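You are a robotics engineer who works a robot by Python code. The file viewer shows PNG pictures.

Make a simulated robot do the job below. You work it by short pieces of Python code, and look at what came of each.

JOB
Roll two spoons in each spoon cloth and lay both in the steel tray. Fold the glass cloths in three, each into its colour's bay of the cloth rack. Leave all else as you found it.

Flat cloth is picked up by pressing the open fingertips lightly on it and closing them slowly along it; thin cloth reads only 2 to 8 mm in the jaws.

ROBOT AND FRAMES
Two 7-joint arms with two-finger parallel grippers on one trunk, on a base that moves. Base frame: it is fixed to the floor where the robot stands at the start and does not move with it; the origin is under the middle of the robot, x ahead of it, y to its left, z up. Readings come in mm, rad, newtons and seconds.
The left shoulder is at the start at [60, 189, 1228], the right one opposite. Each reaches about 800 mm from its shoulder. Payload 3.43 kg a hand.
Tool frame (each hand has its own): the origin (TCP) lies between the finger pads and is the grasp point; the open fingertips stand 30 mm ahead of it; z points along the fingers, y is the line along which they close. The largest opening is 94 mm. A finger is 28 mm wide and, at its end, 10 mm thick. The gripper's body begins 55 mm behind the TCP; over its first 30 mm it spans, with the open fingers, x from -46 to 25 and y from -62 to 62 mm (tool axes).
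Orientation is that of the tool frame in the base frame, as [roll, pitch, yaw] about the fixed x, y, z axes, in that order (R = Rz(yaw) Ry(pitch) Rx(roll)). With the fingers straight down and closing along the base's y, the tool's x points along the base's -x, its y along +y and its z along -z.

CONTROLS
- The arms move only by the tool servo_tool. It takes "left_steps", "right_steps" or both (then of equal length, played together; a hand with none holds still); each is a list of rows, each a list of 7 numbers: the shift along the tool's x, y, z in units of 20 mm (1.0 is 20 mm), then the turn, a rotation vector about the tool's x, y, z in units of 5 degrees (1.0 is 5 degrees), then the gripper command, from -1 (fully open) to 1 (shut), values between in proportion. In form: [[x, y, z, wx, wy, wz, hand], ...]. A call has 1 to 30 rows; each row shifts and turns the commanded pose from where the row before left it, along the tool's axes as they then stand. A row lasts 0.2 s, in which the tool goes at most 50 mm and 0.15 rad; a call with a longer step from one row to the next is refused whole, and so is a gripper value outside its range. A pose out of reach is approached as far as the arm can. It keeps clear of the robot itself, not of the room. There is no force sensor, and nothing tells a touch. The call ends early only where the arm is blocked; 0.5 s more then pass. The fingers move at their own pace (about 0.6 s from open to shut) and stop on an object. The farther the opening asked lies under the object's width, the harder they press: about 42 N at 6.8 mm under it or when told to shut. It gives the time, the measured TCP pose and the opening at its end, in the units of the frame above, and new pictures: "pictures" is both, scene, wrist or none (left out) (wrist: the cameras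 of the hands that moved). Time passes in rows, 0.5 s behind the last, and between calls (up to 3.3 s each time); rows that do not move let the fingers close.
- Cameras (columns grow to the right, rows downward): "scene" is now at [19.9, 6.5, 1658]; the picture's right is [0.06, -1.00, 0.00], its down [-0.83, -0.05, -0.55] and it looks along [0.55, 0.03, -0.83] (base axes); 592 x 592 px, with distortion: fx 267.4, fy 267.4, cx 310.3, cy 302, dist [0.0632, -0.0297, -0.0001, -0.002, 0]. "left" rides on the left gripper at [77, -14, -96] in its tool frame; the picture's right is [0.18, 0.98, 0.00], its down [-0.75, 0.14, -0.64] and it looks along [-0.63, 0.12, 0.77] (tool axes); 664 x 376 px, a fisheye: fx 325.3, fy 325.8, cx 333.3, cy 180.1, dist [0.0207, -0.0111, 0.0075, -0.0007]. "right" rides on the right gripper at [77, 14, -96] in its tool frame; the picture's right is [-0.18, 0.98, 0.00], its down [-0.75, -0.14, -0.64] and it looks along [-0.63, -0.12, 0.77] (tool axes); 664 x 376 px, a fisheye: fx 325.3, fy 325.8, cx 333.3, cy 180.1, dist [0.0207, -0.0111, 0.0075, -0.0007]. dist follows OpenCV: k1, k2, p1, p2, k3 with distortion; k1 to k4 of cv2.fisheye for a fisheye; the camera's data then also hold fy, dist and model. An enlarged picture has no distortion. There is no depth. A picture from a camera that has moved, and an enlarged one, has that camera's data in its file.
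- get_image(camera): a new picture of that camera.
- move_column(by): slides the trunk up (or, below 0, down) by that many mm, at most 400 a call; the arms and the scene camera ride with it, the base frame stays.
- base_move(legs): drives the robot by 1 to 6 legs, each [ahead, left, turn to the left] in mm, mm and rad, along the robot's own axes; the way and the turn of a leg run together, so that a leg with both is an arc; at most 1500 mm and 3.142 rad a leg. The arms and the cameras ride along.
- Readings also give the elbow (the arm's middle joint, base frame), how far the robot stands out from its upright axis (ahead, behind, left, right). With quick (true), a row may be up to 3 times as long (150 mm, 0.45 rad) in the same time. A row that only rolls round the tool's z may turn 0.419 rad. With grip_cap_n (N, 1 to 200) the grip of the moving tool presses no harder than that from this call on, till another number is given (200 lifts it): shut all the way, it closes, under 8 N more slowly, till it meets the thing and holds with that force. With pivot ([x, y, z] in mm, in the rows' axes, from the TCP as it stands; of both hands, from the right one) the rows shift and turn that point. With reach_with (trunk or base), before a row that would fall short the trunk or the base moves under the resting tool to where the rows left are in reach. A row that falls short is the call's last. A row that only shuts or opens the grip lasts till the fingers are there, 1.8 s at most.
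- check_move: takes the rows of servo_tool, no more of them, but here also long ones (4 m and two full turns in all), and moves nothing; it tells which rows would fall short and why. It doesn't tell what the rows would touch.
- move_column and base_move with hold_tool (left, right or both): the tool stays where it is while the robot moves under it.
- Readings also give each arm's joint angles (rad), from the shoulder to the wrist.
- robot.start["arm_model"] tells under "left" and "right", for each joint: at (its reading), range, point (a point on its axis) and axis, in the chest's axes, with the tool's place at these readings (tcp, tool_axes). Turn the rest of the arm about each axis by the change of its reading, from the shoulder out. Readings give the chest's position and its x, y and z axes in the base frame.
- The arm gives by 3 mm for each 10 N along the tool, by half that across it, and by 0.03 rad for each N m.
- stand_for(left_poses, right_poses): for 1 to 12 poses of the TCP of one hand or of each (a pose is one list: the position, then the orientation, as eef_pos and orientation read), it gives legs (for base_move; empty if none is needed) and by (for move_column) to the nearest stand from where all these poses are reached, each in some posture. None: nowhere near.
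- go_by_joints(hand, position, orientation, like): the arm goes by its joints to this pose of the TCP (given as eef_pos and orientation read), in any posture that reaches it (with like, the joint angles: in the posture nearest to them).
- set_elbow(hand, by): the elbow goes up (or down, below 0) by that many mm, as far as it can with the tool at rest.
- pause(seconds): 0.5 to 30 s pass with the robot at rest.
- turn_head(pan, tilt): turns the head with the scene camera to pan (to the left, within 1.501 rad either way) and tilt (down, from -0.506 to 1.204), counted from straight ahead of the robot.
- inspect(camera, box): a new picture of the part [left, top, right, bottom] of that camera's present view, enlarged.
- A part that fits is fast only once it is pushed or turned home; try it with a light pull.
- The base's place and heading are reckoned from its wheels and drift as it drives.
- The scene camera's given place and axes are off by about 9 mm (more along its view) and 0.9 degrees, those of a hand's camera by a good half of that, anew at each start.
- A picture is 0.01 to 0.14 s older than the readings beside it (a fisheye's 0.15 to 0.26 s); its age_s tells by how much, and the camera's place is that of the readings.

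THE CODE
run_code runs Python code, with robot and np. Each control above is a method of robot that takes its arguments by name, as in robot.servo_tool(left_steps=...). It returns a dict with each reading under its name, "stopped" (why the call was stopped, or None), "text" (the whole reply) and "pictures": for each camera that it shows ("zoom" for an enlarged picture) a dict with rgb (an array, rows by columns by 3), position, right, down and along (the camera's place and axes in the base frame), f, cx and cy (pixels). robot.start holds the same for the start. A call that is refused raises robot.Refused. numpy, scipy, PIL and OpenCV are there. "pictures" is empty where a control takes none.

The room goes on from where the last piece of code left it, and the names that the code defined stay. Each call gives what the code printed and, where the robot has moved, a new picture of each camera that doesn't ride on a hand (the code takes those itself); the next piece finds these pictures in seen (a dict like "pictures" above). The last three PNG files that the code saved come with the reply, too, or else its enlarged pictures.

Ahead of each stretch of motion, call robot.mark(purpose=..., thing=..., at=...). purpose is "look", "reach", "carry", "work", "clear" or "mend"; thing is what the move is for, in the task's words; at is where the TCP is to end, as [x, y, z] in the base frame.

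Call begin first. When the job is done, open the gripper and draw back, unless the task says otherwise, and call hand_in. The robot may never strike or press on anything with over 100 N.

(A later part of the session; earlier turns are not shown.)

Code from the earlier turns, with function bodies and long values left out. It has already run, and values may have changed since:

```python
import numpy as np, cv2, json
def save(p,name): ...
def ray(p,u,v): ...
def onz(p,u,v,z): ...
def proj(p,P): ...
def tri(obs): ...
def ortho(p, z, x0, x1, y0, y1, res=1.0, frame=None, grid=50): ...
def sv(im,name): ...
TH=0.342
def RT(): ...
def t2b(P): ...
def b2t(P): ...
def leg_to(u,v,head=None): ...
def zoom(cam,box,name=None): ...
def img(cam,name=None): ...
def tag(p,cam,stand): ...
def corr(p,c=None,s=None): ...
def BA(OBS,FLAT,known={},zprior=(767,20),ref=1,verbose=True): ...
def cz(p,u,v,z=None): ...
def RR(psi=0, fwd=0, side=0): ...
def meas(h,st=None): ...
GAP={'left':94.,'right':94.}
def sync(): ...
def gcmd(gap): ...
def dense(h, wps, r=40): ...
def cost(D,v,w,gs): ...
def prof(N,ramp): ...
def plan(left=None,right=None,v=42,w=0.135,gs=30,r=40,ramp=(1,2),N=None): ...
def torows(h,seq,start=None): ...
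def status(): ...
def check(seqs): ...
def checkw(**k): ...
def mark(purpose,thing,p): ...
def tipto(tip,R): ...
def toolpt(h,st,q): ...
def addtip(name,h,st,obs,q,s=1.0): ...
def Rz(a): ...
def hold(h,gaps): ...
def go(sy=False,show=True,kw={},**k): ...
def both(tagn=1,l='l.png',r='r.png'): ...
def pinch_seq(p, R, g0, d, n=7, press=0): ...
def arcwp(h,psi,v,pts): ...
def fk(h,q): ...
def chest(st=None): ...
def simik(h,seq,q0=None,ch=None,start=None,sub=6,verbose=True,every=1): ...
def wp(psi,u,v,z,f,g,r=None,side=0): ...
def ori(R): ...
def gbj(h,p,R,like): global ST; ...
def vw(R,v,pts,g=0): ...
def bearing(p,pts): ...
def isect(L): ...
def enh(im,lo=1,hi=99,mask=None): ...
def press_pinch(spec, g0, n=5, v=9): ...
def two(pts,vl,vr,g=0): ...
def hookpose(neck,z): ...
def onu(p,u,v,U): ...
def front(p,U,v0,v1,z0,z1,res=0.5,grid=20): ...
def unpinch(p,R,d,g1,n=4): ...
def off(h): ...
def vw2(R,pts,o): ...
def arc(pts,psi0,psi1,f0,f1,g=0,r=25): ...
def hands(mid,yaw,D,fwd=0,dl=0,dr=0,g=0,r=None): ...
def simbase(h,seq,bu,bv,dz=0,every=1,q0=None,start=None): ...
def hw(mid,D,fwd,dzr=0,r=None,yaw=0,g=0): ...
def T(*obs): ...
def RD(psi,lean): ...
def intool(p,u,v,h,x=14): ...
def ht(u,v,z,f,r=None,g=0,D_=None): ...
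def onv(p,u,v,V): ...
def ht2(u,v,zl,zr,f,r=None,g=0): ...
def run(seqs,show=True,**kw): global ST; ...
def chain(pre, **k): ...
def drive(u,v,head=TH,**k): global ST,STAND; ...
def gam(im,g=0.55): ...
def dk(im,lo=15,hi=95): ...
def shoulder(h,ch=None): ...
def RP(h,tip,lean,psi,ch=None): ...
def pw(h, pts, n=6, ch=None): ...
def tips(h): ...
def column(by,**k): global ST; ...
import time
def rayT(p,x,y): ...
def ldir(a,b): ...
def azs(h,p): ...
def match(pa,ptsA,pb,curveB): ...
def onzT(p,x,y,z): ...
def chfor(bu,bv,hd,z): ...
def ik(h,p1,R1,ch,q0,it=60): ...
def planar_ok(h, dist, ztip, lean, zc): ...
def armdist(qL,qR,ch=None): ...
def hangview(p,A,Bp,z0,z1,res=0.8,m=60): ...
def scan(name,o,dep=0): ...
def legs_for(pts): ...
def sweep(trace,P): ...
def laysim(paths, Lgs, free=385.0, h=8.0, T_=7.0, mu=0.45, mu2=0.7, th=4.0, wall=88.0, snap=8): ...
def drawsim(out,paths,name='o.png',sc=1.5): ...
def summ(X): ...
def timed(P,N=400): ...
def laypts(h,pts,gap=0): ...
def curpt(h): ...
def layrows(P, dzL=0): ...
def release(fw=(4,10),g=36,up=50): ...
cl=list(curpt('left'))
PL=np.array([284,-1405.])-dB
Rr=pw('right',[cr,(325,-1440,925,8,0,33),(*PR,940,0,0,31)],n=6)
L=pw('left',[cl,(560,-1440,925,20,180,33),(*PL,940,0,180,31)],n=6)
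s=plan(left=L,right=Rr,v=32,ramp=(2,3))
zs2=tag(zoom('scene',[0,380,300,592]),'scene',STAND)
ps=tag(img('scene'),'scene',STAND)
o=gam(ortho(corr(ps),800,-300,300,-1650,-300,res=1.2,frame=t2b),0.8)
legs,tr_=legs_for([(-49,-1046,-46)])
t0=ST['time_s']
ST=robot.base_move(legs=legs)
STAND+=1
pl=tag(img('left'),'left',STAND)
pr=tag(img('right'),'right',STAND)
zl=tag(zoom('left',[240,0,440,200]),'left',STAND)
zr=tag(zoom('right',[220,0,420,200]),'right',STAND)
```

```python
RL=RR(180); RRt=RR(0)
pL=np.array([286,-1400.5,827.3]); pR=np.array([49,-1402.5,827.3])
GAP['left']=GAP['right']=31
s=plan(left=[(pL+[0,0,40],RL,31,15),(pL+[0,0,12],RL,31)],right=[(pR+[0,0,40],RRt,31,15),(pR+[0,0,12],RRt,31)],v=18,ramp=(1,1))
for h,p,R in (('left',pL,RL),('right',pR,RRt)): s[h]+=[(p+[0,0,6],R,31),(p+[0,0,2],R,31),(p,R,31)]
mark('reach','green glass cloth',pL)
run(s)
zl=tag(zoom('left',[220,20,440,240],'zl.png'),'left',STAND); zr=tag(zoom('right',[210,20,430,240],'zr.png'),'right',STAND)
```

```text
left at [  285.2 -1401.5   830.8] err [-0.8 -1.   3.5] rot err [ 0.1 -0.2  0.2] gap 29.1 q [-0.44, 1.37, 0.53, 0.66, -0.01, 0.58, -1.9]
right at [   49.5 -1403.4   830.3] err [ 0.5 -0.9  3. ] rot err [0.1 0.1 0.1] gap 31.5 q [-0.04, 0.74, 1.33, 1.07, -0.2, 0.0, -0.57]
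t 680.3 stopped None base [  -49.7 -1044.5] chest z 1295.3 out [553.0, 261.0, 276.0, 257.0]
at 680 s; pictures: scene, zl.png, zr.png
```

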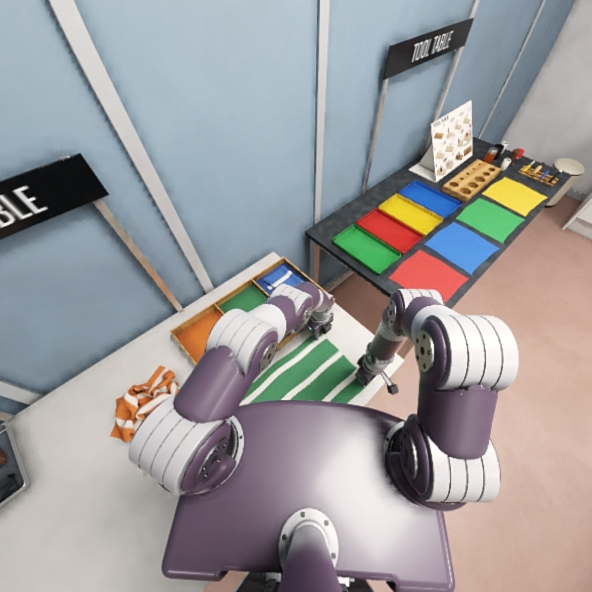

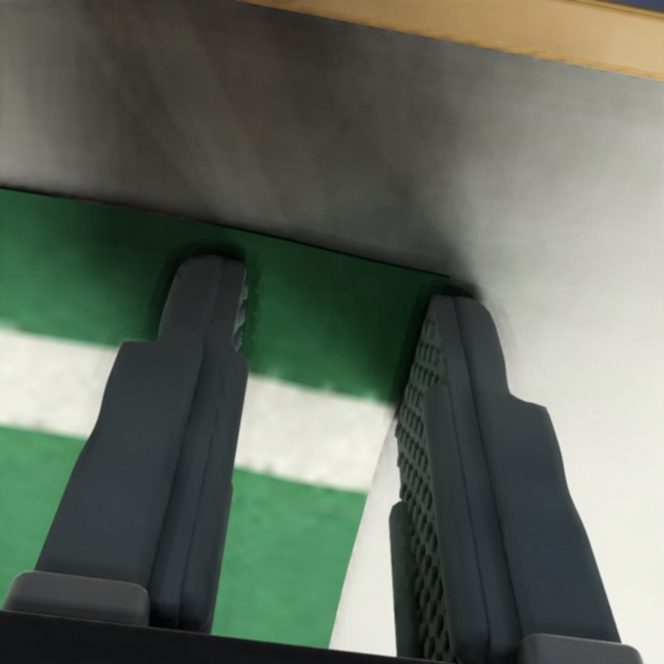

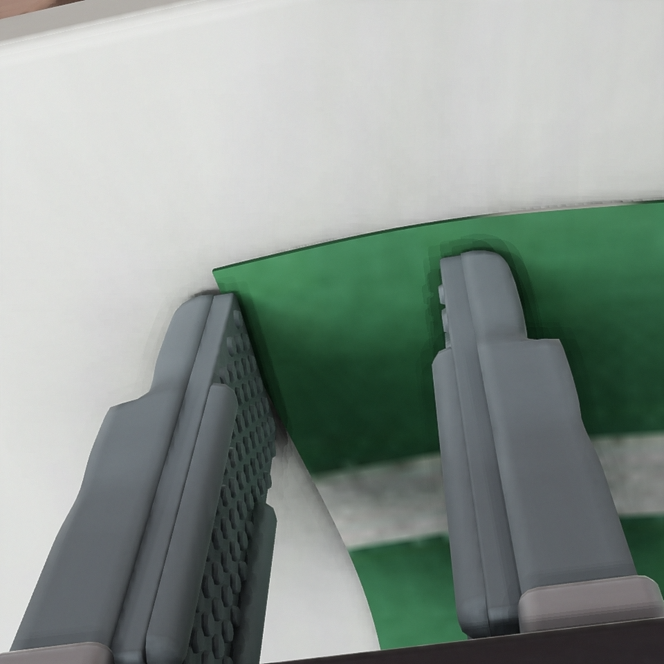

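```python
s={'left':pinch_seq(pL,RL,31,[0,0,0],n=8),'right':pinch_seq(pR,RRt,31,[0,0,0],n=8)}
run(s)
zl=tag(zoom('left',[220,20,440,240],'zl.png'),'left',STAND); zr=tag(zoom('right',[210,20,430,240],'zr.png'),'right',STAND)
zs=tag(zoom('scene',[280,300,400,420],'zs.png'),'scene',STAND)
```

```text
left at [  286.6 -1403.4   831. ] err [ 0.6 -2.9  3.7] rot err [-0.1 -0.1  0.2] gap 1.7 q [-0.43, 1.36, 0.54, 0.66, -0.0, 0.58, -1.9]
right at [   50.6 -1405.6   831.6] err [ 1.6 -3.1  4.3] rot err [-0.4 -0.2 -0.2] gap 1.8 q [-0.04, 0.72, 1.37, 1.03, -0.19, 0.01, -0.56]
t 683.9 stopped None base [  -49.6 -1044.6] chest z 1294.6 out [554.0, 261.0, 275.0, 257.0]
at 684 s; pictures: scene, zl.png, zr.png, zs.png
```

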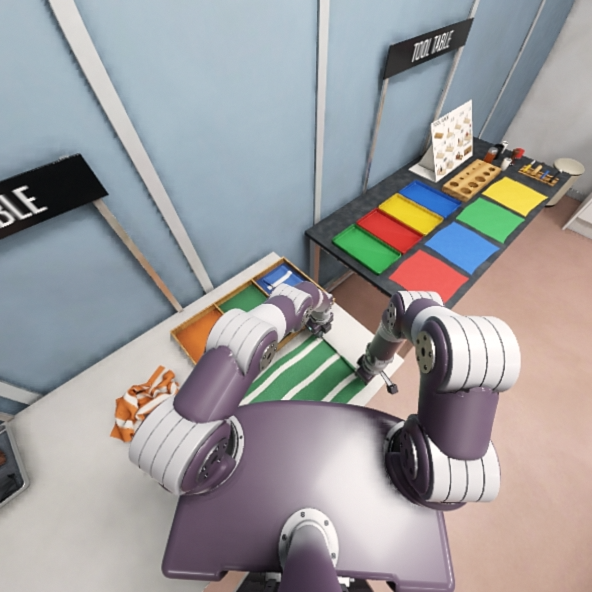

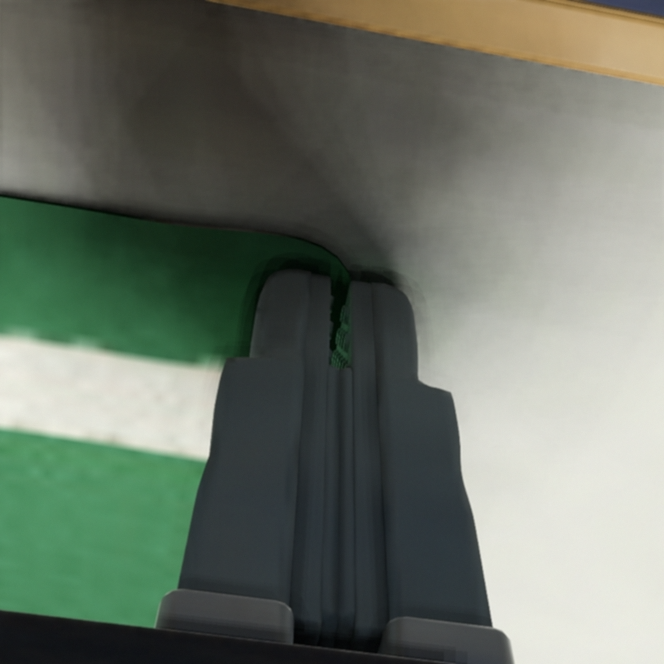

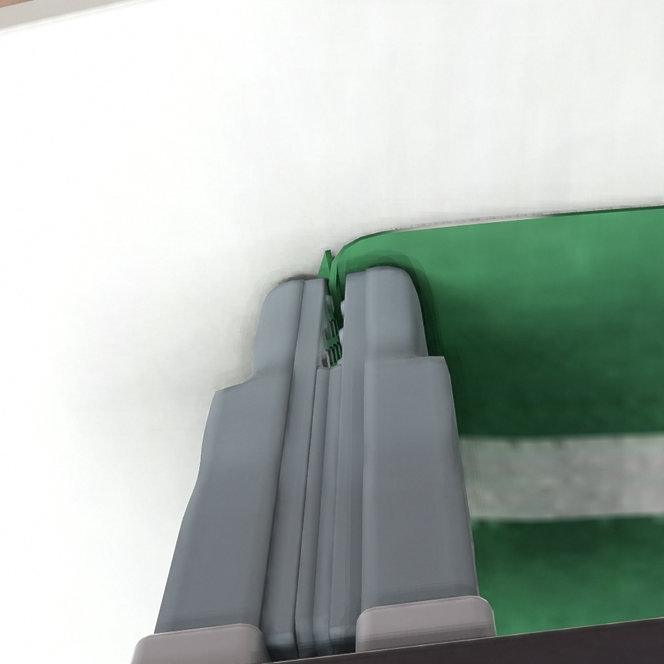

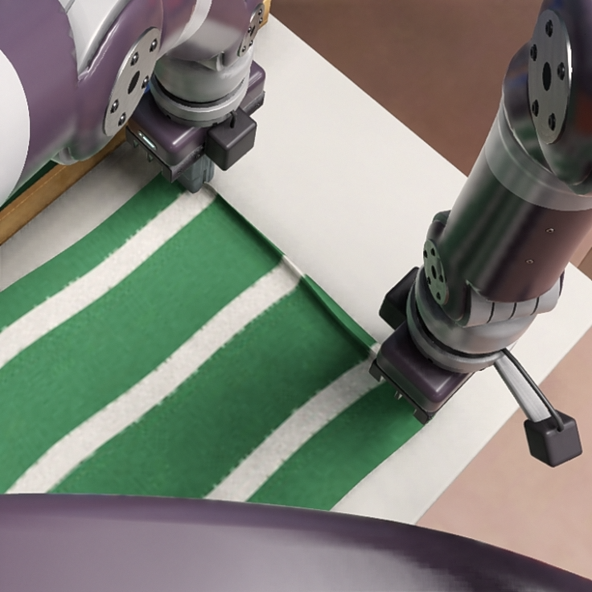

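```python
key=[(0,-1401.5,797.3,0,0),(0,-1400,830,0,0),(12,-1398,1000,3,0),(35,-1398,1180,12,6),(75,-1390,1238,18,11),(200,-1310,1240,20,15),(329,-1208,1238,24,20)]
L=pw('left',[(286+k[0],k[1]+1,k[2],k[3],180,0) for k in key],n=5); Rr=pw('right',[(49+k[0],k[1]-1,k[2],k[4],0,0) for k in key],n=5)
s=plan(left=L,right=Rr,v=24,ramp=(4,6))
print(len(s['left']))
qL=simik('left',s['left'],every=5); qR=simik('right',s['right'],every=5); print(armdist(qL,qR))
d=[np.linalg.norm(a[0]+a[1][:,2]*30-b[0]-b[1][:,2]*30) for a,b in zip(s['left'],s['right'])]; print(np.round(d)); print(np.round([(a[0]+a[1][:,2]*30-b[0]-b[1][:,2]*30)[2] for a,b in zip(s['left'],s['right'])]))
check(s)
```

```text
37
l 0 [286.0, -1400.0, 832.0] [-0.43, 1.36, 0.54, 0.67, 0.0, 0.57, -1.91] 
l 5 [290.0, -1398.0, 922.0] [-0.42, 0.99, 0.67, 0.9, 0.0, 0.56, -1.93] 
l 10 [299.0, -1395.0, 1040.0] [-0.4, 0.63, 0.69, 1.11, 0.0, 0.64, -1.94] 
l 15 [312.0, -1392.0, 1157.0] [-0.37, 0.35, 0.65, 1.24, 0.0, 0.73, -1.97] 
l 20 [355.0, -1381.0, 1263.0] [-0.28, 0.17, 0.58, 1.28, 0.0, 0.81, -2.07] 
l 25 [455.0, -1317.0, 1268.0] [-0.03, 0.16, 0.58, 1.27, 0.0, 0.78, -2.31] 
l 30 [549.0, -1246.0, 1267.0] [0.2, 0.22, 0.57, 1.21, 0.0, 0.75, -2.54] 
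l 35 [601.0, -1204.0, 1265.0] [0.32, 0.3, 0.54, 1.14, 0.0, 0.75, -2.66] 
l 36 [604.0, -1201.0, 1265.0] [0.33, 0.3, 0.54, 1.13, 0.0, 0.75, -2.67] 
r 0 [49.0, -1402.0, 832.0] [-0.04, 0.73, 1.35, 1.06, -0.19, 0.01, -0.57] 
r 5 [53.0, -1400.0, 922.0] [-0.06, 0.47, 1.13, 1.53, -0.16, 0.01, -0.59] 
r 10 [62.0, -1399.0, 1040.0] [-0.08, 0.3, 0.68, 2.02, -0.01, 0.14, -0.71] 
r 15 [76.0, -1398.0, 1158.0] [-0.12, -0.01, 0.48, 2.15, -0.0, 0.45, -0.68] 
r 20 [118.0, -1388.0, 1264.0] [-0.23, -0.14, 0.29, 2.07, -0.0, 0.73, -0.57] 
r 25 [218.0, -1325.0, 1269.0] [-0.52, 0.03, 0.27, 1.89, -0.0, 0.71, -0.28] 
r 30 [312.0, -1253.0, 1267.0] [-0.73, 0.25, 0.23, 1.63, -0.0, 0.72, -0.07] 
r 35 [365.0, -1211.0, 1266.0] [-0.82, 0.41, 0.19, 1.44, -0.0, 0.75, 0.02] 
r 36 [368.0, -1209.0, 1266.0] [-0.82, 0.42, 0.18, 1.43, -0.0, 0.75, 0.02] 
[224. 224. 224. 224. 224. 224. 223. 223. 224. 225. 227. 229. 229. 230. 230. 231. 231. 232. 232. 233. 233. 230. 226. 222. 218. 213. 207. 201. 196.
 190. 183. 177. 173. 169. 165. 163. 162.]
[237. 237. 237. 237. 237. 237. 237. 237. 237. 237. 237. 237. 237. 237. 237. 237. 237. 237. 237. 237. 237. 237. 237. 237. 237. 237. 237. 237. 237.
 237. 237. 237. 237. 237. 237. 237. 237.]
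[-0. -0. -0. -0. -0. -0. -0. -0. -0. -0. -0. -0. -0. -0. -0. -0.  0.  0.  0. -0. -0. -0. -0. -0. -0. -0. -0.  0.  0.  0.  0.  0.  0.  0. -0. -0.  0.]
37 rows: every row is in reach
at 684 s; pictures: scene
```

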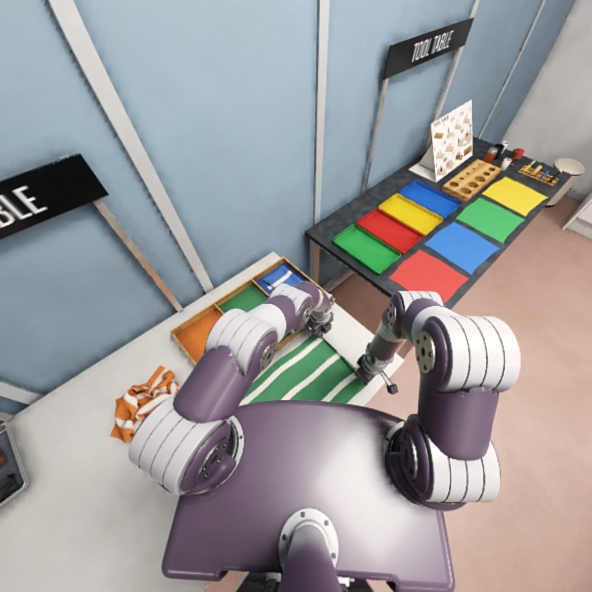

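```python
s=plan(left=L,right=Rr,N=30,ramp=(4,6))
mark('carry','green glass cloth',s['left'][-1][0])
run(s)
ST=robot.pause(seconds=1.0)
pl=tag(img('left'),'left',STAND); pr=tag(img('right'),'right',STAND); sv(np.hstack([gam(pl['rgb'],0.7),gam(pr['rgb'],0.7)]),'r.png')
zs=tag(zoom('scene',[160,220,330,390],'zs.png'),'scene',STAND)
sv(np.hstack([gam(ortho(corr(p),835,280,720,-1480,-1080,res=0.8,frame=t2b),0.7) for p in (zs,pl,pr)]),'o.png')
```

```text
left at [  602.8 -1200.7  1265.7] err [-1.3  0.7  0.3] rot err [-0.1  0.1  0.1] gap 1.7 q [0.32, 0.3, 0.5, 1.18, -0.0, 0.73, -2.66]
right at [  369.8 -1208.6  1268.3] err [2.  0.6 2.1] rot err [-0.2 -0.1 -0.3] gap 1.8 q [-0.83, 0.29, 0.45, 1.26, -0.01, 0.78, 0.03]
t 690.3 stopped None base [  -49.6 -1044.6] chest z 1295.6 out [591.0, 261.0, 434.0, 280.0]
at 692 s; pictures: scene, r.png, zs.png, o.png
```

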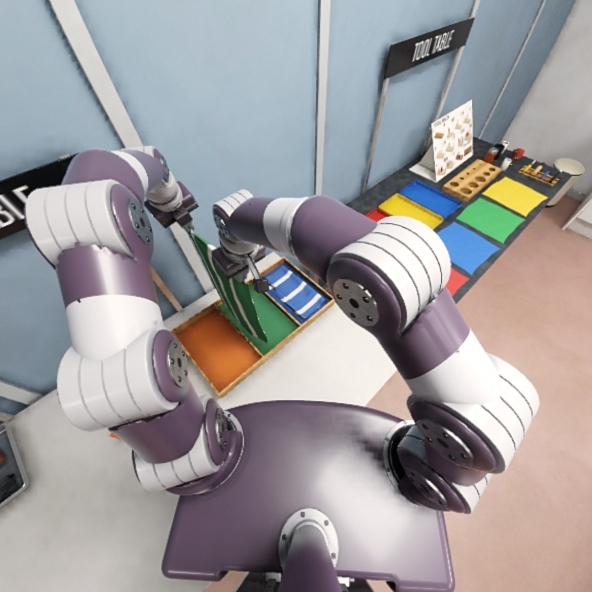

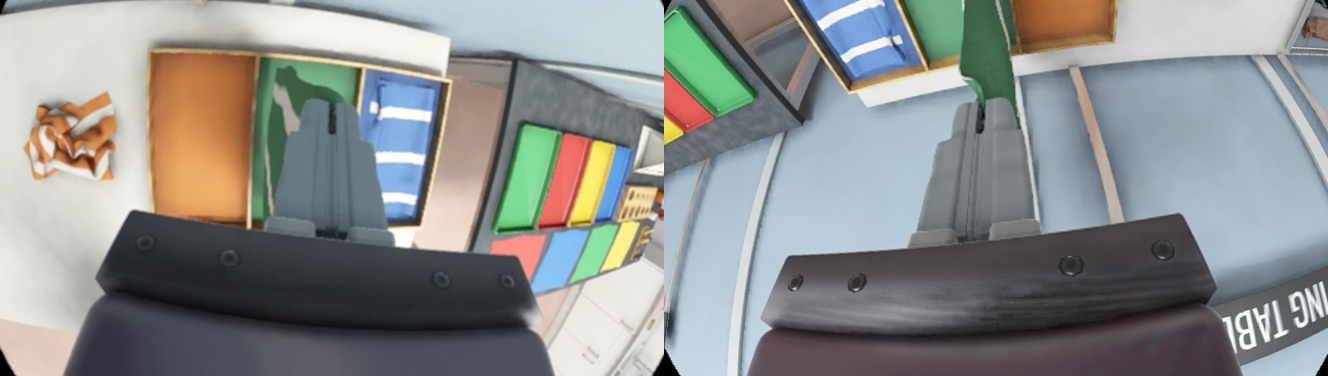

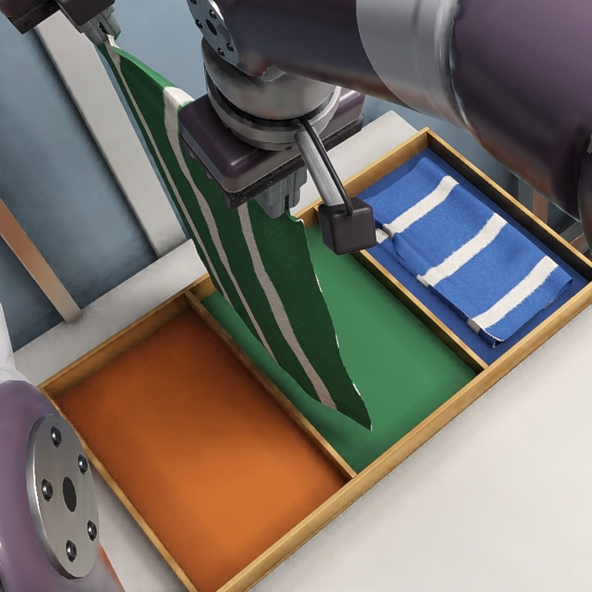

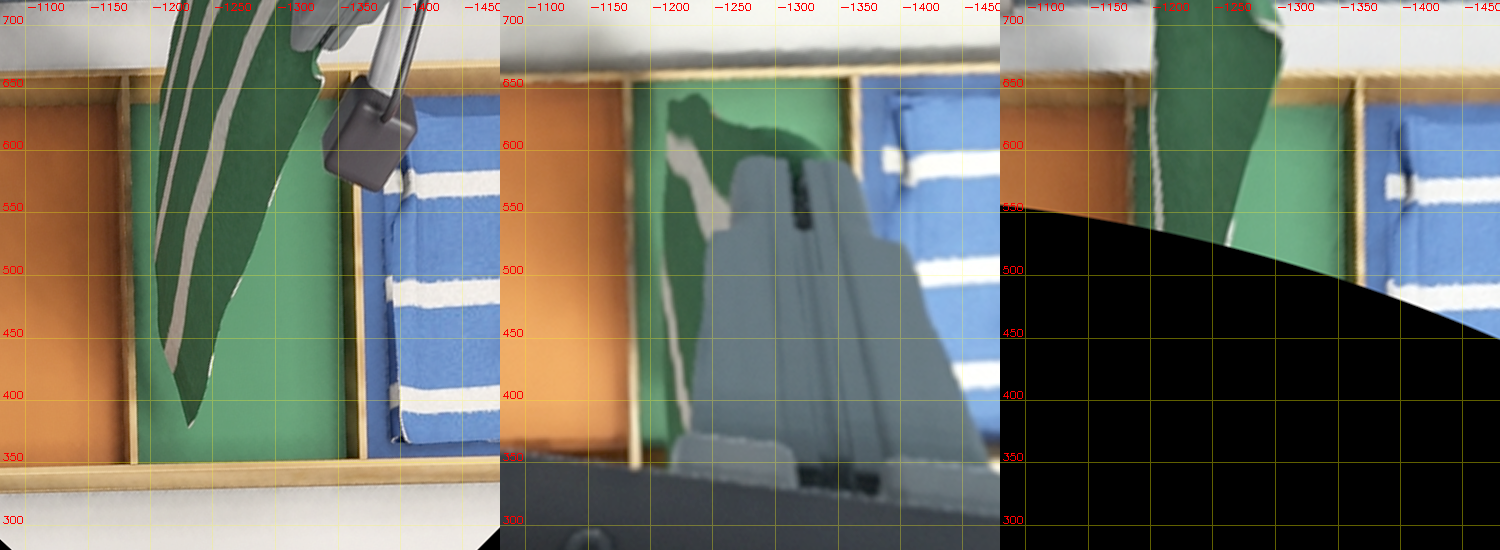

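```python
zs=tag(zoom('scene',[208,282,278,352]),'scene',STAND); sv(gam(zs['rgb'],0.7),'zs.png')
zl=tag(zoom('left',[205,45,405,245]),'left',STAND); sv(gam(zl['rgb'],0.8),'zl.png')
```

```text
at 692 s; pictures: zs.png, zl.png
```

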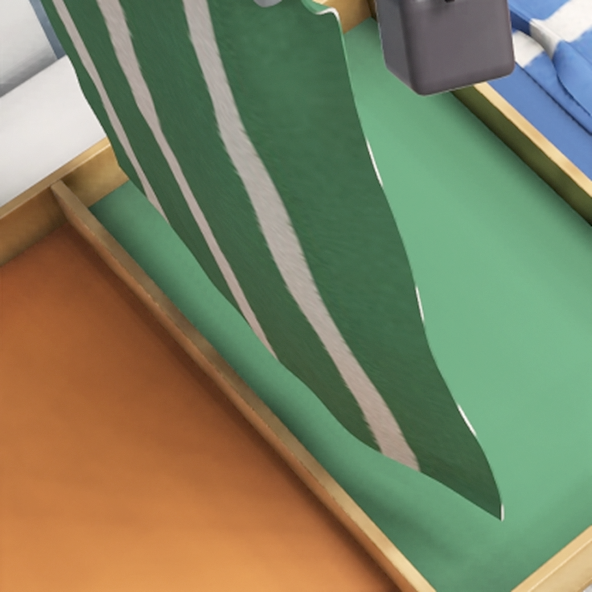

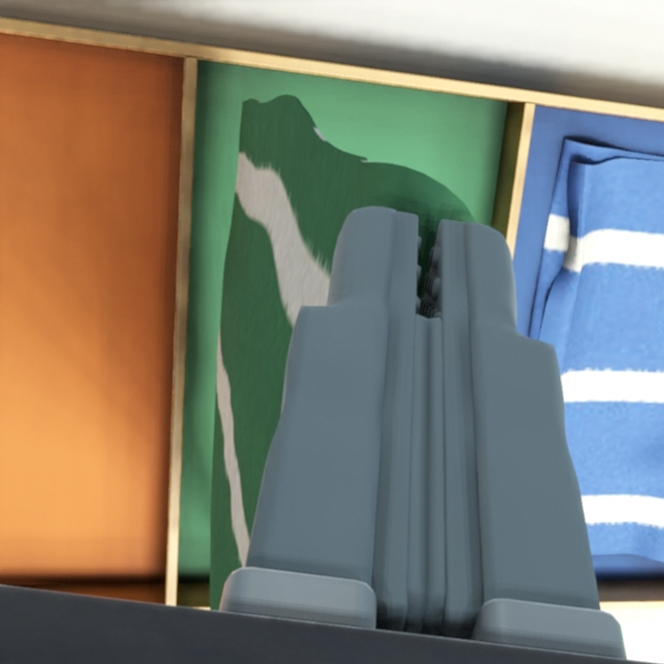

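```python
print('D',T((zs,118,163),(zl,244,102)))
print('s1',T((zs,150,200),(zl,239,152)),T((zs,169,223),(zl,236,190)))
print('s2',T((zs,258,335),(zl,217,338)),T((zs,279,361),(zl,217,375)))
for z in (840,850,860): print(z,'s3',np.round(cz(zs,381,454,z)),np.round(cz(zs,421,471,z)),'C',np.round(cz(zs,502,519,z)))
print('walls',cz(zl,197,60,835),cz(zl,525,103,835),cz(zl,178,606,835),cz(zs,62,183,835))
print(tips('left'),tips('right'))
```

```text
D (array([  638.3, -1207.6,   849.1]), [1.8, 1.8])
s1 (array([  613.7, -1207.7,   844.9]), [1.4, 1.4]) (array([  594.8, -1207.1,   848. ]), [1.7, 1.7])
s2 (array([  516.2, -1203.1,   850.3]), [1.3, 1.3]) (array([  496.7, -1203.1,   853.9]), [2.5, 2.5])
840 s3 [  436. -1209.   840.] [  418. -1218.   840.] C [  376. -1230.   840.]
850 s3 [  431. -1208.   850.] [  413. -1216.   850.] C [  372. -1228.   850.]
860 s3 [  426. -1206.   860.] [  408. -1214.   860.] C [  367. -1226.   860.]
walls [  654.7 -1185.7   835. ] [  659.  -1362.5   835. ] [  344.6 -1193.7   835. ] [  656.9 -1182.3   835. ]
[  615. -1207.  1238.] [  378. -1209.  1238.]
at 692 s; pictures: none, as the robot has not moved
```

```python
BAY=dict(vc=-1276,uL=615,uR=378,zf=807,dv=2,lL=24,lR=20,sg=-1)
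def laypts(h,pts,gap=0):
    u=BAY['uL'] if h=='left' else BAY['uR']; dv=BAY['dv']*(1 if h=='left' else -1)
    return [(u,BAY['vc']+dv+BAY['sg']*p[0],BAY['zf']+p[1],(p[2] if len(p)>2 else BAY['lL']) if h=='left' else (p[3] if len(p)>3 else BAY['lR']),180 if h=='left' else 0,gap) for p in pts]
s=layrows([(-68,431,0,24,20),(-68,427,0.2,24,20),(-66,384,0.8,22,16),(-16,373,1.4,22,15),(4,353,0.6,22,14),(18,339,0.4,22,13),(22,335,0.2,22,13)])
qL=simik('left',s['left'],every=6); qR=simik('right',s['right'],every=6); print(armdist(qL,qR).min())
mark('work','green glass cloth',s['left'][-1][0])
run(s)
zs=tag(zoom('scene',[200,265,300,365]),'scene',STAND); sv(gam(zs['rgb'],0.7),'zs.png')
pl=tag(img('left'),'left',STAND); pr=tag(img('right'),'right',STAND); sv(np.hstack([gam(pl['rgb'],0.7),gam(pr['rgb'],0.7)]),'r.png')
sv(np.hstack([gam(ortho(corr(p),809,330,690,-1396,-1156,res=0.6,frame=t2b),0.7) for p in (zs,pl,pr)]),'o.png')
```

```text
l 0 [604.0, -1200.0, 1261.0] [0.33, 0.31, 0.51, 1.18, -0.0, 0.72, -2.67] 
l 6 [605.0, -1217.0, 1216.0] [0.3, 0.41, 0.53, 1.14, -0.0, 0.68, -2.64] 
l 12 [606.0, -1259.0, 1201.0] [0.24, 0.51, 0.5, 1.05, -0.0, 0.69, -2.58] 
l 17 [606.0, -1290.0, 1170.0] [0.19, 0.63, 0.48, 0.98, -0.0, 0.67, -2.53] 
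r 0 [368.0, -1210.0, 1262.0] [-0.82, 0.29, 0.46, 1.27, -0.0, 0.77, 0.02] 
r 6 [370.0, -1226.0, 1217.0] [-0.79, 0.39, 0.47, 1.23, -0.0, 0.77, -0.01] 
r 12 [370.0, -1268.0, 1202.0] [-0.71, 0.43, 0.47, 1.21, -0.0, 0.77, -0.09] 
r 17 [371.0, -1299.0, 1171.0] [-0.65, 0.5, 0.48, 1.18, 0.0, 0.75, -0.15] 
164.0
left at [  604.7 -1289.7  1170.2] err [-1.1 -0.1  0.4] rot err [ 0.3 -0.3  0.1] gap 1.7 q [0.18, 0.61, 0.49, 1.0, -0.01, 0.66, -2.51]
right at [  374.2 -1297.6  1171.4] err [2.8 1.3 0.2] rot err [-0.1  0.1  0.1] gap 1.8 q [-0.65, 0.5, 0.48, 1.18, -0.0, 0.75, -0.15]
t 695.8 stopped None base [  -49.6 -1044.6] chest z 1295.0 out [658.0, 261.0, 381.0, 279.0]
at 696 s; pictures: scene, zs.png, r.png, o.png
```

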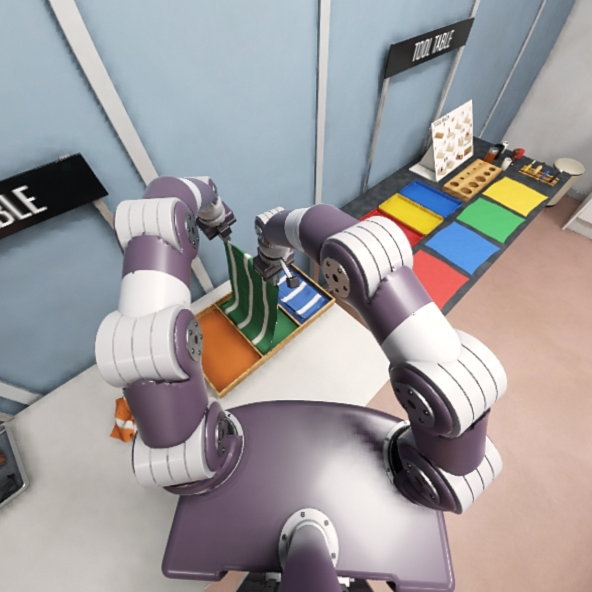

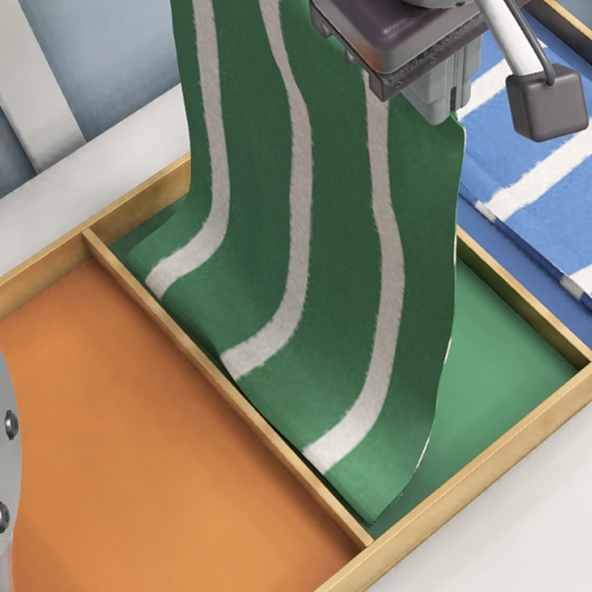

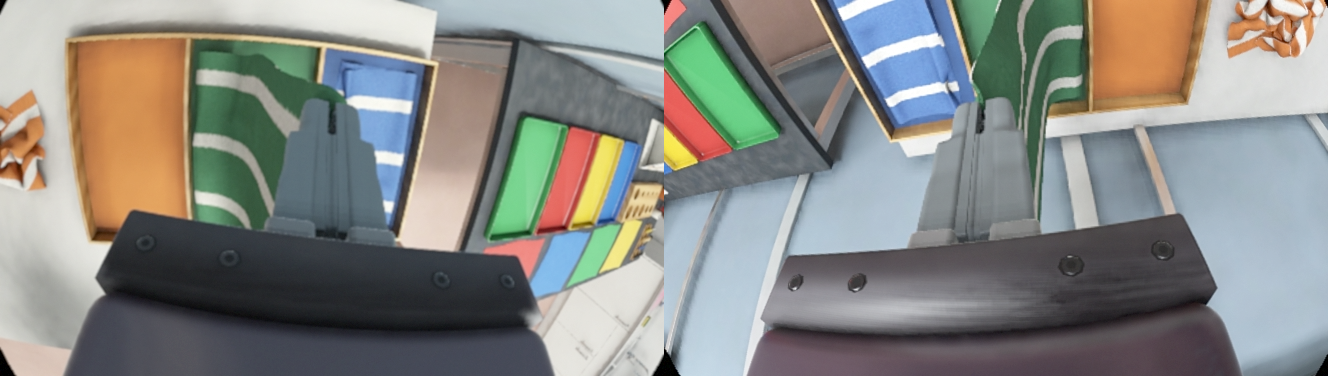

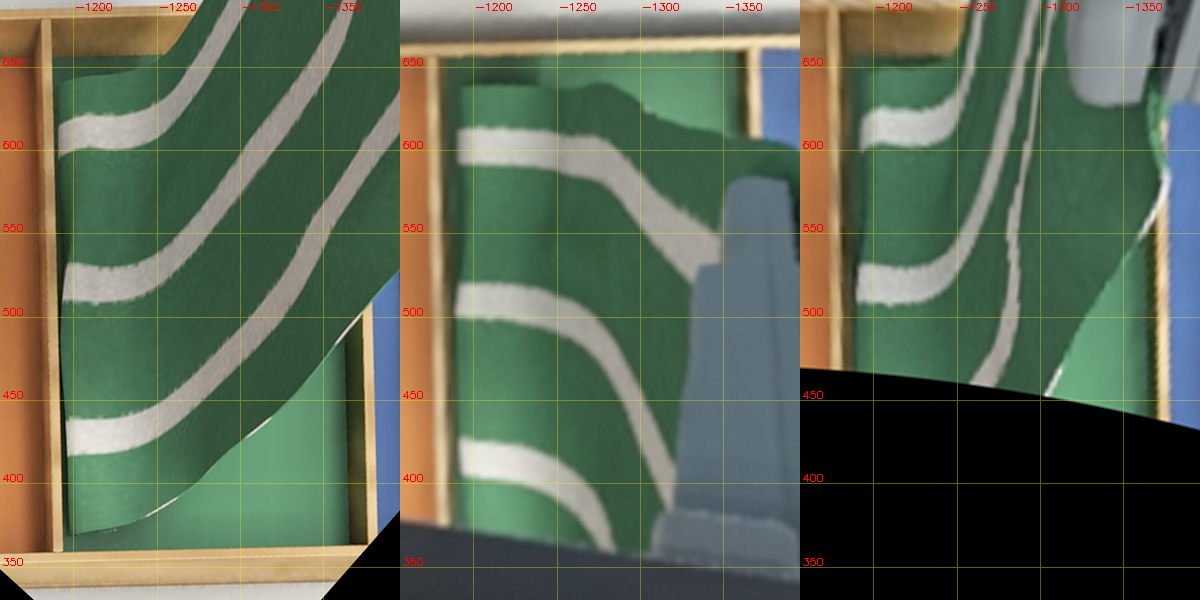

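```python
zs=tag(zoom('scene',[245,328,281,364]),'scene',STAND); sv(gam(zs['rgb'],0.6),'zs.png')
zl=tag(zoom('left',[175,25,285,135]),'left',STAND); sv(gam(zl['rgb'],0.7),'zl.png')
zr=tag(zoom('right',[340,0,460,120]),'right',STAND); sv(gam(zr['rgb'],0.6),'zr.png')
```

```text
at 697 s; pictures: zs.png, zl.png, zr.png
```

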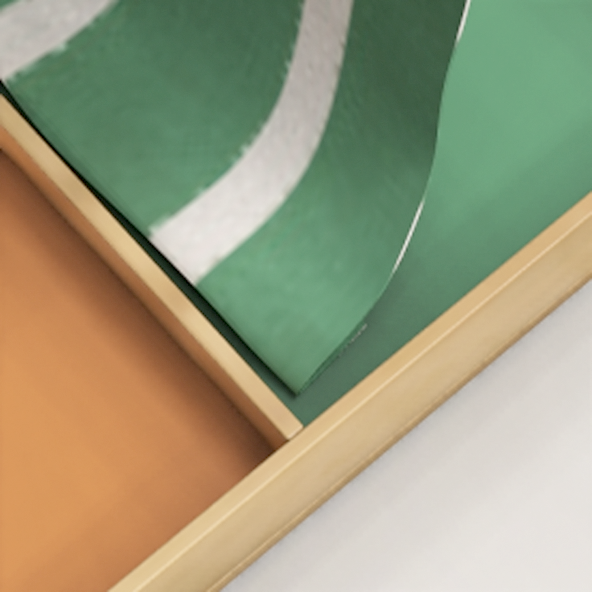

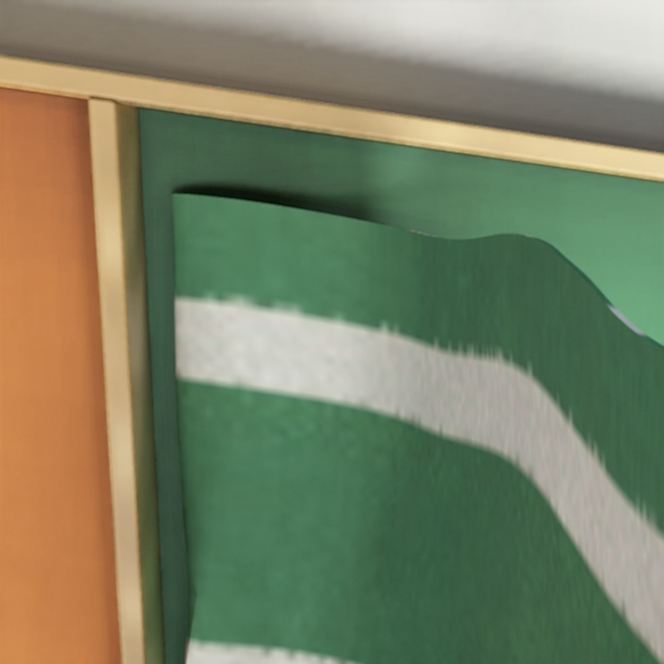

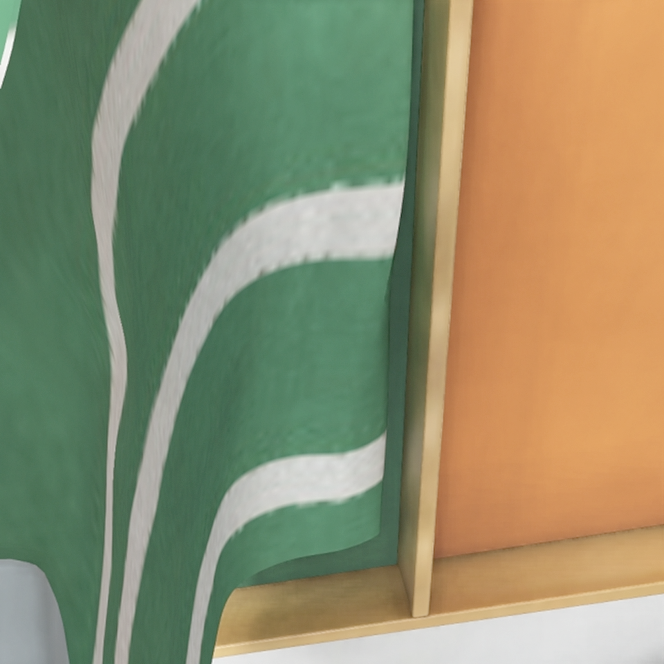

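```python
print('far corner',T((zl,174,194),(zr,379,540)))
print('s1',T((zl,176,297),(zr,383,482)),T((zl,177,380),(zr,386,432)))
print('s2',T((zl,189,641),(zr,393,258)))
print('near',cz(zs,297,393,809),cz(zs,365,327,809))
z0=tag(zoom('scene',[200,235,320,355]),'scene',STAND); sv(gam(z0['rgb'],0.7),'zs.png')
pr_=[]
for x,y in ((297,390),(340,340),(385,290),(423,200),(440,120),(455,45),(470,0)):
    o,d=rayT(zs,x,y); X=o+d*(370-o[0])/d[0]; pr_.append([-(X[1]-BAY['vc']),X[2]-807])
pr_.append([22,335]); pr_=np.array(pr_); print(np.round(pr_), np.linalg.norm(np.diff(pr_,axis=0),axis=1).sum())
```

```text
far corner (array([  636.8, -1193.3,   819.8]), [0.2, 0.2])
s1 (array([  612.2, -1192.9,   818.5]), [0.1, 0.1]) (array([  591.6, -1192.7,   818.6]), [0.1, 0.1])
s2 (array([  524. , -1195.3,   827.2]), [0.5, 0.5])
near [  369.  -1198.5   809. ] [  372.1 -1225.7   809. ]
[[-77.   1.]
 [-60.  11.]
 [-42.  19.]
 [-24.  53.]
 [-13.  89.]
 [ -4. 121.]
 [  3. 137.]
 [ 22. 335.]] 364.4231149543349
at 697 s; pictures: zs.png
```

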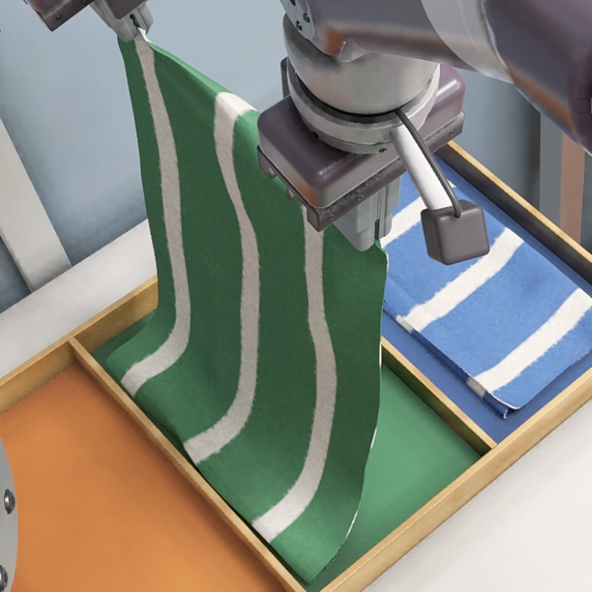

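```python
def laysim3(paths,Lgs,frees,curls,n=18,T_=7.0,mu=0.7,mu2=0.7,th=4.0,wall=91.,snap=8,dt=3e-4):
    B_=len(paths); h=(np.array(frees,float)/(n-2))[:,None,None]; g=9810.
    Lg=np.array(Lgs,float)[:,None,None]; kb=g*Lg**3/h**4; ks=g*420/0.008/h**2
    steps=int(T_/dt); ts=np.linspace(0,1,400); PP=[]
    for p in paths:
        p=np.array(p,float); s=np.cumsum(p[:,2])/T_; PP.append(np.c_[np.interp(ts,s,p[:,0]),np.interp(ts,s,p[:,1])])
    PP=np.array(PP); X=PP[:,0][:,None,:]+np.c_[np.zeros(n),-(np.arange(n)-1)][None]*h; V=np.zeros_like(X); out=[]
    bias=np.zeros_like(X); bias[:,-1,0]=np.array(curls,float)*g; bias[:,-2,0]=-np.array(curls,float)*g
    W=np.array([[sx*wall,z] for sx in (-1,1) for z in (5,12,19,25)],float); up=np.c_[np.zeros(B_),h[:,0,0]]; hm=h.mean()
    for k in range(steps):
        f=k/steps*399; i0=int(f); H=PP[:,i0]*(1-f+i0)+PP[:,min(399,i0+1)]*(f-i0)
        X[:,1]=H; X[:,0]=H+up; V[:,:2]=0
        d=X[:,1:]-X[:,:-1]; l=np.sqrt((d*d).sum(2,keepdims=True)); t=d/l
        dv=((V[:,1:]-V[:,:-1])*t).sum(2,keepdims=True)
        Fs=(ks*(l-h)+300*dv)*t; A=np.zeros_like(X); A[:,:-1]+=Fs; A[:,1:]-=Fs
        cc=kb*(X[:,2:]-2*X[:,1:-1]+X[:,:-2]); A[:,2:]-=cc; A[:,1:-1]+=2*cc; A[:,:-2]-=cc
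        A[:,:,1]-=g; A-=2.5*V; A+=bias*abs(t[:,-1:,1:2])**4
        # wall contact
        s_=np.clip(((W[None,None]-X[:,:-1,None])*d[:,:,None]).sum(3)/(l*l),0,1)[...,None]; r=X[:,:-1,None]+s_*d[:,:,None]-W; dist=np.sqrt((r*r).sum(3,keepdims=True))+1e-9
        if dist.min()<5:
            nr=r/dist; vr=V[:,:-1,None]*(1-s_)+V[:,1:,None]*s_; vn=(vr*nr).sum(3,keepdims=True); pen=np.clip(5-dist,0,None); N=np.clip(1e5*pen-150*vn*(pen>0),0,None)
            vt=vr-vn*nr; sp=np.sqrt((vt*vt).sum(3,keepdims=True))+1e-9; F=N*nr-vt/sp*np.minimum(mu*N,sp*800)
            A[:,:-1]+=(F*(1-s_)).sum(2); A[:,1:]+=(F*s_).sum(2)
        if k%20==0:
            mid=(X[:,1:]+X[:,:-1])/2; dd=np.linalg.norm(X[:,:,None]-mid[:,None],axis=3); ii=np.arange(n)[:,None]-np.arange(n-1)[None]
            dd[:,(ii>=0)&(ii<=1)]=1e9; bb,nn,jj=np.nonzero(dd<th+hm*0.6)
        if len(bb):
            a0=X[bb,jj]; e=X[bb,jj+1]-a0; s_=np.clip(((X[bb,nn]-a0)*e).sum(1)/(e*e).sum(1),0,1)[:,None]
            r=X[bb,nn]-a0-s_*e; dist=np.sqrt((r*r).sum(1))[:,None]+1e-9; nr=r/dist; pen=np.clip(th-dist,0,None)
            vr=V[bb,nn]-V[bb,jj]*(1-s_)-V[bb,jj+1]*s_; vn=(vr*nr).sum(1,keepdims=True); N=np.clip(1e5*pen-150*vn*(pen>0),0,None)
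            vt=vr-vn*nr; sp=np.sqrt((vt*vt).sum(1,keepdims=True))+1e-9; F=N*nr-vt/sp*np.minimum(mu2*N,sp*600)
            np.add.at(A,(bb,nn),F); np.add.at(A,(bb,jj),-F*(1-s_)); np.add.at(A,(bb,jj+1),-F*s_)
        V+=A*dt
        hit=(X[:,:,1]+V[:,:,1]*dt<th/2); dvn=np.where(hit,(th/2-X[:,:,1])/dt-V[:,:,1],0); V[:,:,1]+=dvn
        V[:,:,0]-=np.sign(V[:,:,0])*np.minimum(abs(V[:,:,0]),mu*dvn)
        X+=V*dt
        if (k+1)%(steps//snap)==0: out.append(X.copy())
    return np.array(out)
PA=[(-106,428,0),(-106,428,0.6),(-106,404,0.6),(-70,394,0.8),(-30,378,0.9),(10,350,0.8),(22,338,0.4)]
PB=[(-106,428,0),(-106,428,0.6),(-106,404,0.6),(-70,390,0.8),(-30,368,0.9),(10,348,0.8),(22,338,0.4)]
paths=[PA]*4+[PB]*4
t0=time.time(); out=laysim3(paths,[12,12,16,16]*2,[388,399,388,399]*2,[0.4]*8,T_=4.6,snap=12); print(time.time()-t0)
drawsim(out,[np.array(p)[:,:2] for p in paths],sc=0.85)
print(np.round(out[-1,:,-1]))
```

```text
9.600748538970947
[[-96.   3.]
 [-96.   2.]
 [-98.   2.]
 [-99.   2.]
 [-96.   2.]
 [-99.   2.]
 [-97.   2.]
 [-99.   2.]]
at 697 s; pictures: o.png
```

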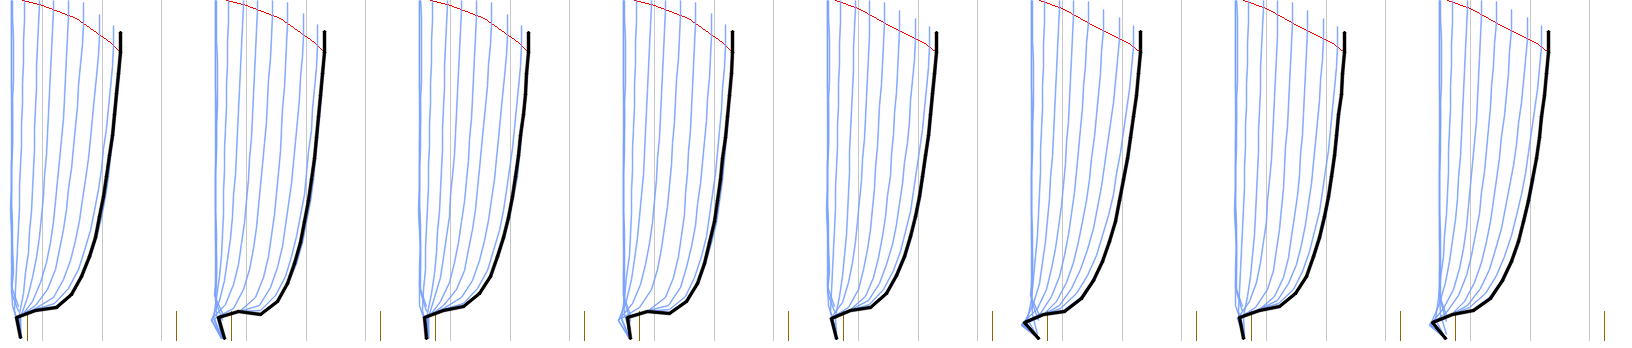

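```python
PA=[(-84,410,0),(-84,410,0.6),(-84,397,0.6),(-55,391,0.8),(-15,383,1.1),(5,368,0.6),(22,338,0.7)]
PB=[(-84,410,0),(-84,410,0.6),(-84,400,0.6),(-55,394,0.8),(0,384,1.3),(15,368,0.5),(25,338,0.6)]
fr=[387,393,399]*2
for cu in (0.15,0.5):
    paths=[PA]*6+[PB]*6
    out=laysim3(paths,[12,12,12,16,16,16]*2,fr*2,[cu]*12,T_=4.8,snap=12)
    drawsim(out,[np.array(p)[:,:2] for p in paths],name='o%d.png'%(cu*100),sc=0.62)
    print(cu,'tip',np.round(out[-1,:,-1,0]),'\n  next',np.round(out[-1,:,-2,0]),'\n curl',np.round(out[0,:,-1,0]-out[0,:,-2,0]))
```

```text
0.15 tip [-36. -72. -64. -36. -74. -67. -28. -55. -64. -28. -55. -66.] 
  next [-12. -47. -39. -12. -49. -42.  -4. -30. -39.  -4. -31. -41.] 
 curl [4. 4. 5. 3. 4. 4. 4. 4. 5. 3. 4. 4.]
0.5 tip [-35. -61. -69. -36. -63. -66. -23. -48. -55. -25. -38. -56.] 
  next [-59. -37. -44. -60. -38. -41. -47. -23. -30. -49. -13. -31.] 
 curl [ 9.  9. 10.  8.  9. 10.  9.  9. 10.  8.  9. 10.]
at 697 s; pictures: o15.png, o50.png
```

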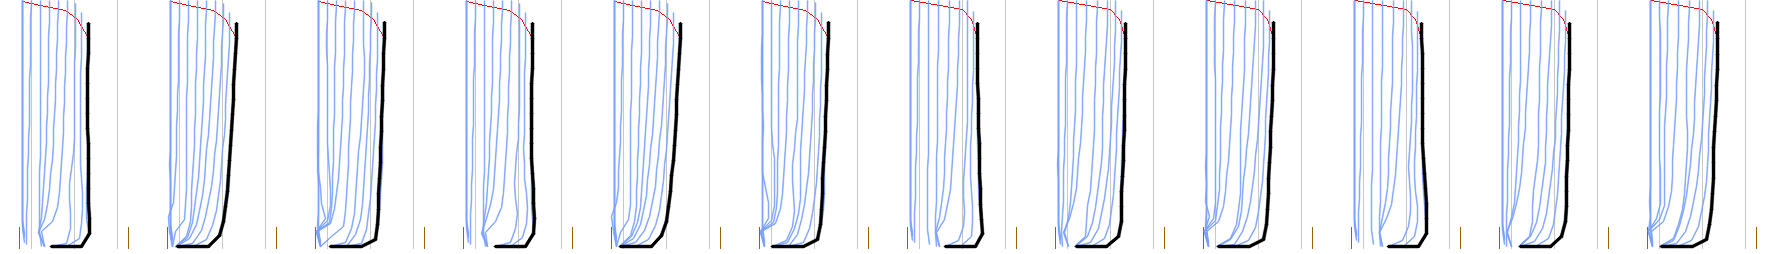

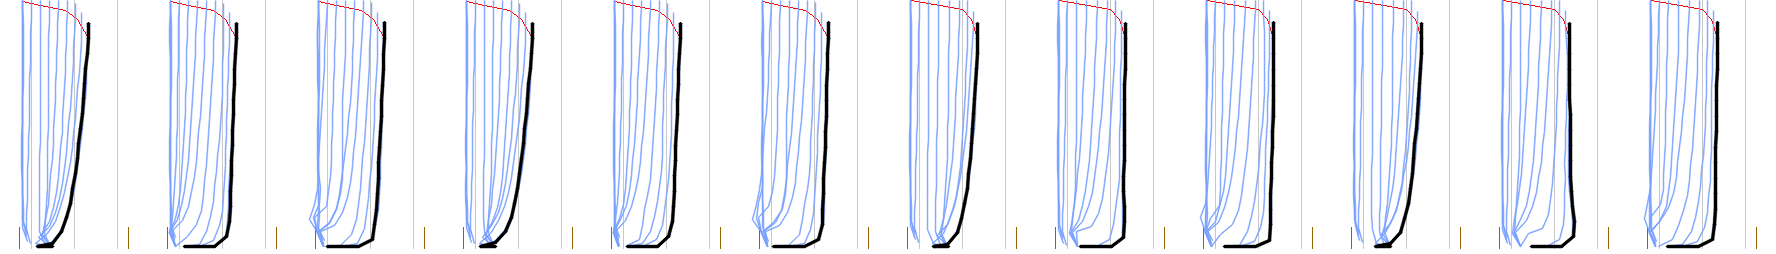

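```python
PA=[(-85,410,0),(-85,410,0.6),(-85,388,0.6),(-55,384,0.8),(-15,378,1.1),(5,362,0.6),(22,335,0.7)]
PB=[(-85,410,0),(-85,410,0.6),(-85,384,0.6),(-55,381,0.8),(-15,375,1.1),(5,360,0.6),(22,335,0.7)]
fr=[385,391,397]*2
for cu in (0.15,0.5):
    paths=[PA]*6+[PB]*6
    out=laysim3(paths,[12,12,12,16,16,16]*2,fr*2,[cu]*12,T_=4.8,snap=12)
    print(cu,'tip',np.round(out[-1,:,-1,0]),'\n  next',np.round(out[-1,:,-2,0]),'\n  z',np.round(out[-1,:,-2,1]))
```

```text
0.15 tip [-66. -68. -66. -69. -70. -60. -70. -64. -80. -71. -65. -67.] 
  next [-42. -44. -41. -45. -46. -35. -46. -39. -55. -47. -41. -42.] 
  z [2. 2. 2. 2. 2. 2. 2. 2. 2. 2. 2. 2.]
0.5 tip [-63. -57. -73. -65. -59. -73. -61. -68. -71. -63. -66. -68.] 
  next [-39. -33. -48. -41. -34. -48. -37. -44. -86. -39. -42. -86.] 
  z [ 2.  2.  2.  2.  2.  2.  2.  2. 21.  2.  2. 18.]
at 697 s; pictures: none, as the robot has not moved
```

```python
s=layrows([(22,335,0,22,13),(21,339,0.2,22,13),(5,378,0.6,22,15),(-25,402,0.6,23,17),(-70,406,0.8,23,18),(-80,406,0.4,23,18),(-83,406,0.4,23,18)])
qL=simik('left',s['left'],every=20); qR=simik('right',s['right'],every=20); print(armdist(qL,qR).min())
mark('mend','green glass cloth',s['left'][-1][0])
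run(s)
zs=tag(zoom('scene',[203,285,278,360]),'scene',STAND); sv(gam(zs['rgb'],0.7),'zs.png')
zl=tag(zoom('left',[205,45,405,245]),'left',STAND); sv(gam(zl['rgb'],0.8),'zl.png')
```

```text
l 0 [606.0, -1289.0, 1174.0] [0.19, 0.62, 0.48, 0.99, 0.0, 0.67, -2.53] 
l 14 [604.0, -1186.0, 1241.0] [0.35, 0.31, 0.53, 1.21, 0.0, 0.68, -2.69] 
r 0 [371.0, -1298.0, 1175.0] [-0.65, 0.5, 0.48, 1.18, -0.0, 0.76, -0.15] 
r 14 [369.0, -1195.0, 1242.0] [-0.85, 0.34, 0.46, 1.25, -0.0, 0.78, 0.05] 
162.0
left at [  601.5 -1185.4  1241.1] err [-2.9  0.5  0.5] rot err [-0.1 -0.1  0.2] gap 1.7 q [0.34, 0.3, 0.53, 1.23, -0.01, 0.68, -2.68]
right at [  370.6 -1195.5  1242.6] err [ 1.9 -0.1  1.1] rot err [-0.2 -0.3  0. ] gap 1.8 q [-0.85, 0.34, 0.46, 1.26, -0.0, 0.77, 0.05]
t 700.8 stopped None base [  -49.6 -1044.6] chest z 1296.2 out [582.0, 261.0, 442.0, 280.0]
at 701 s; pictures: scene, zs.png, zl.png
```

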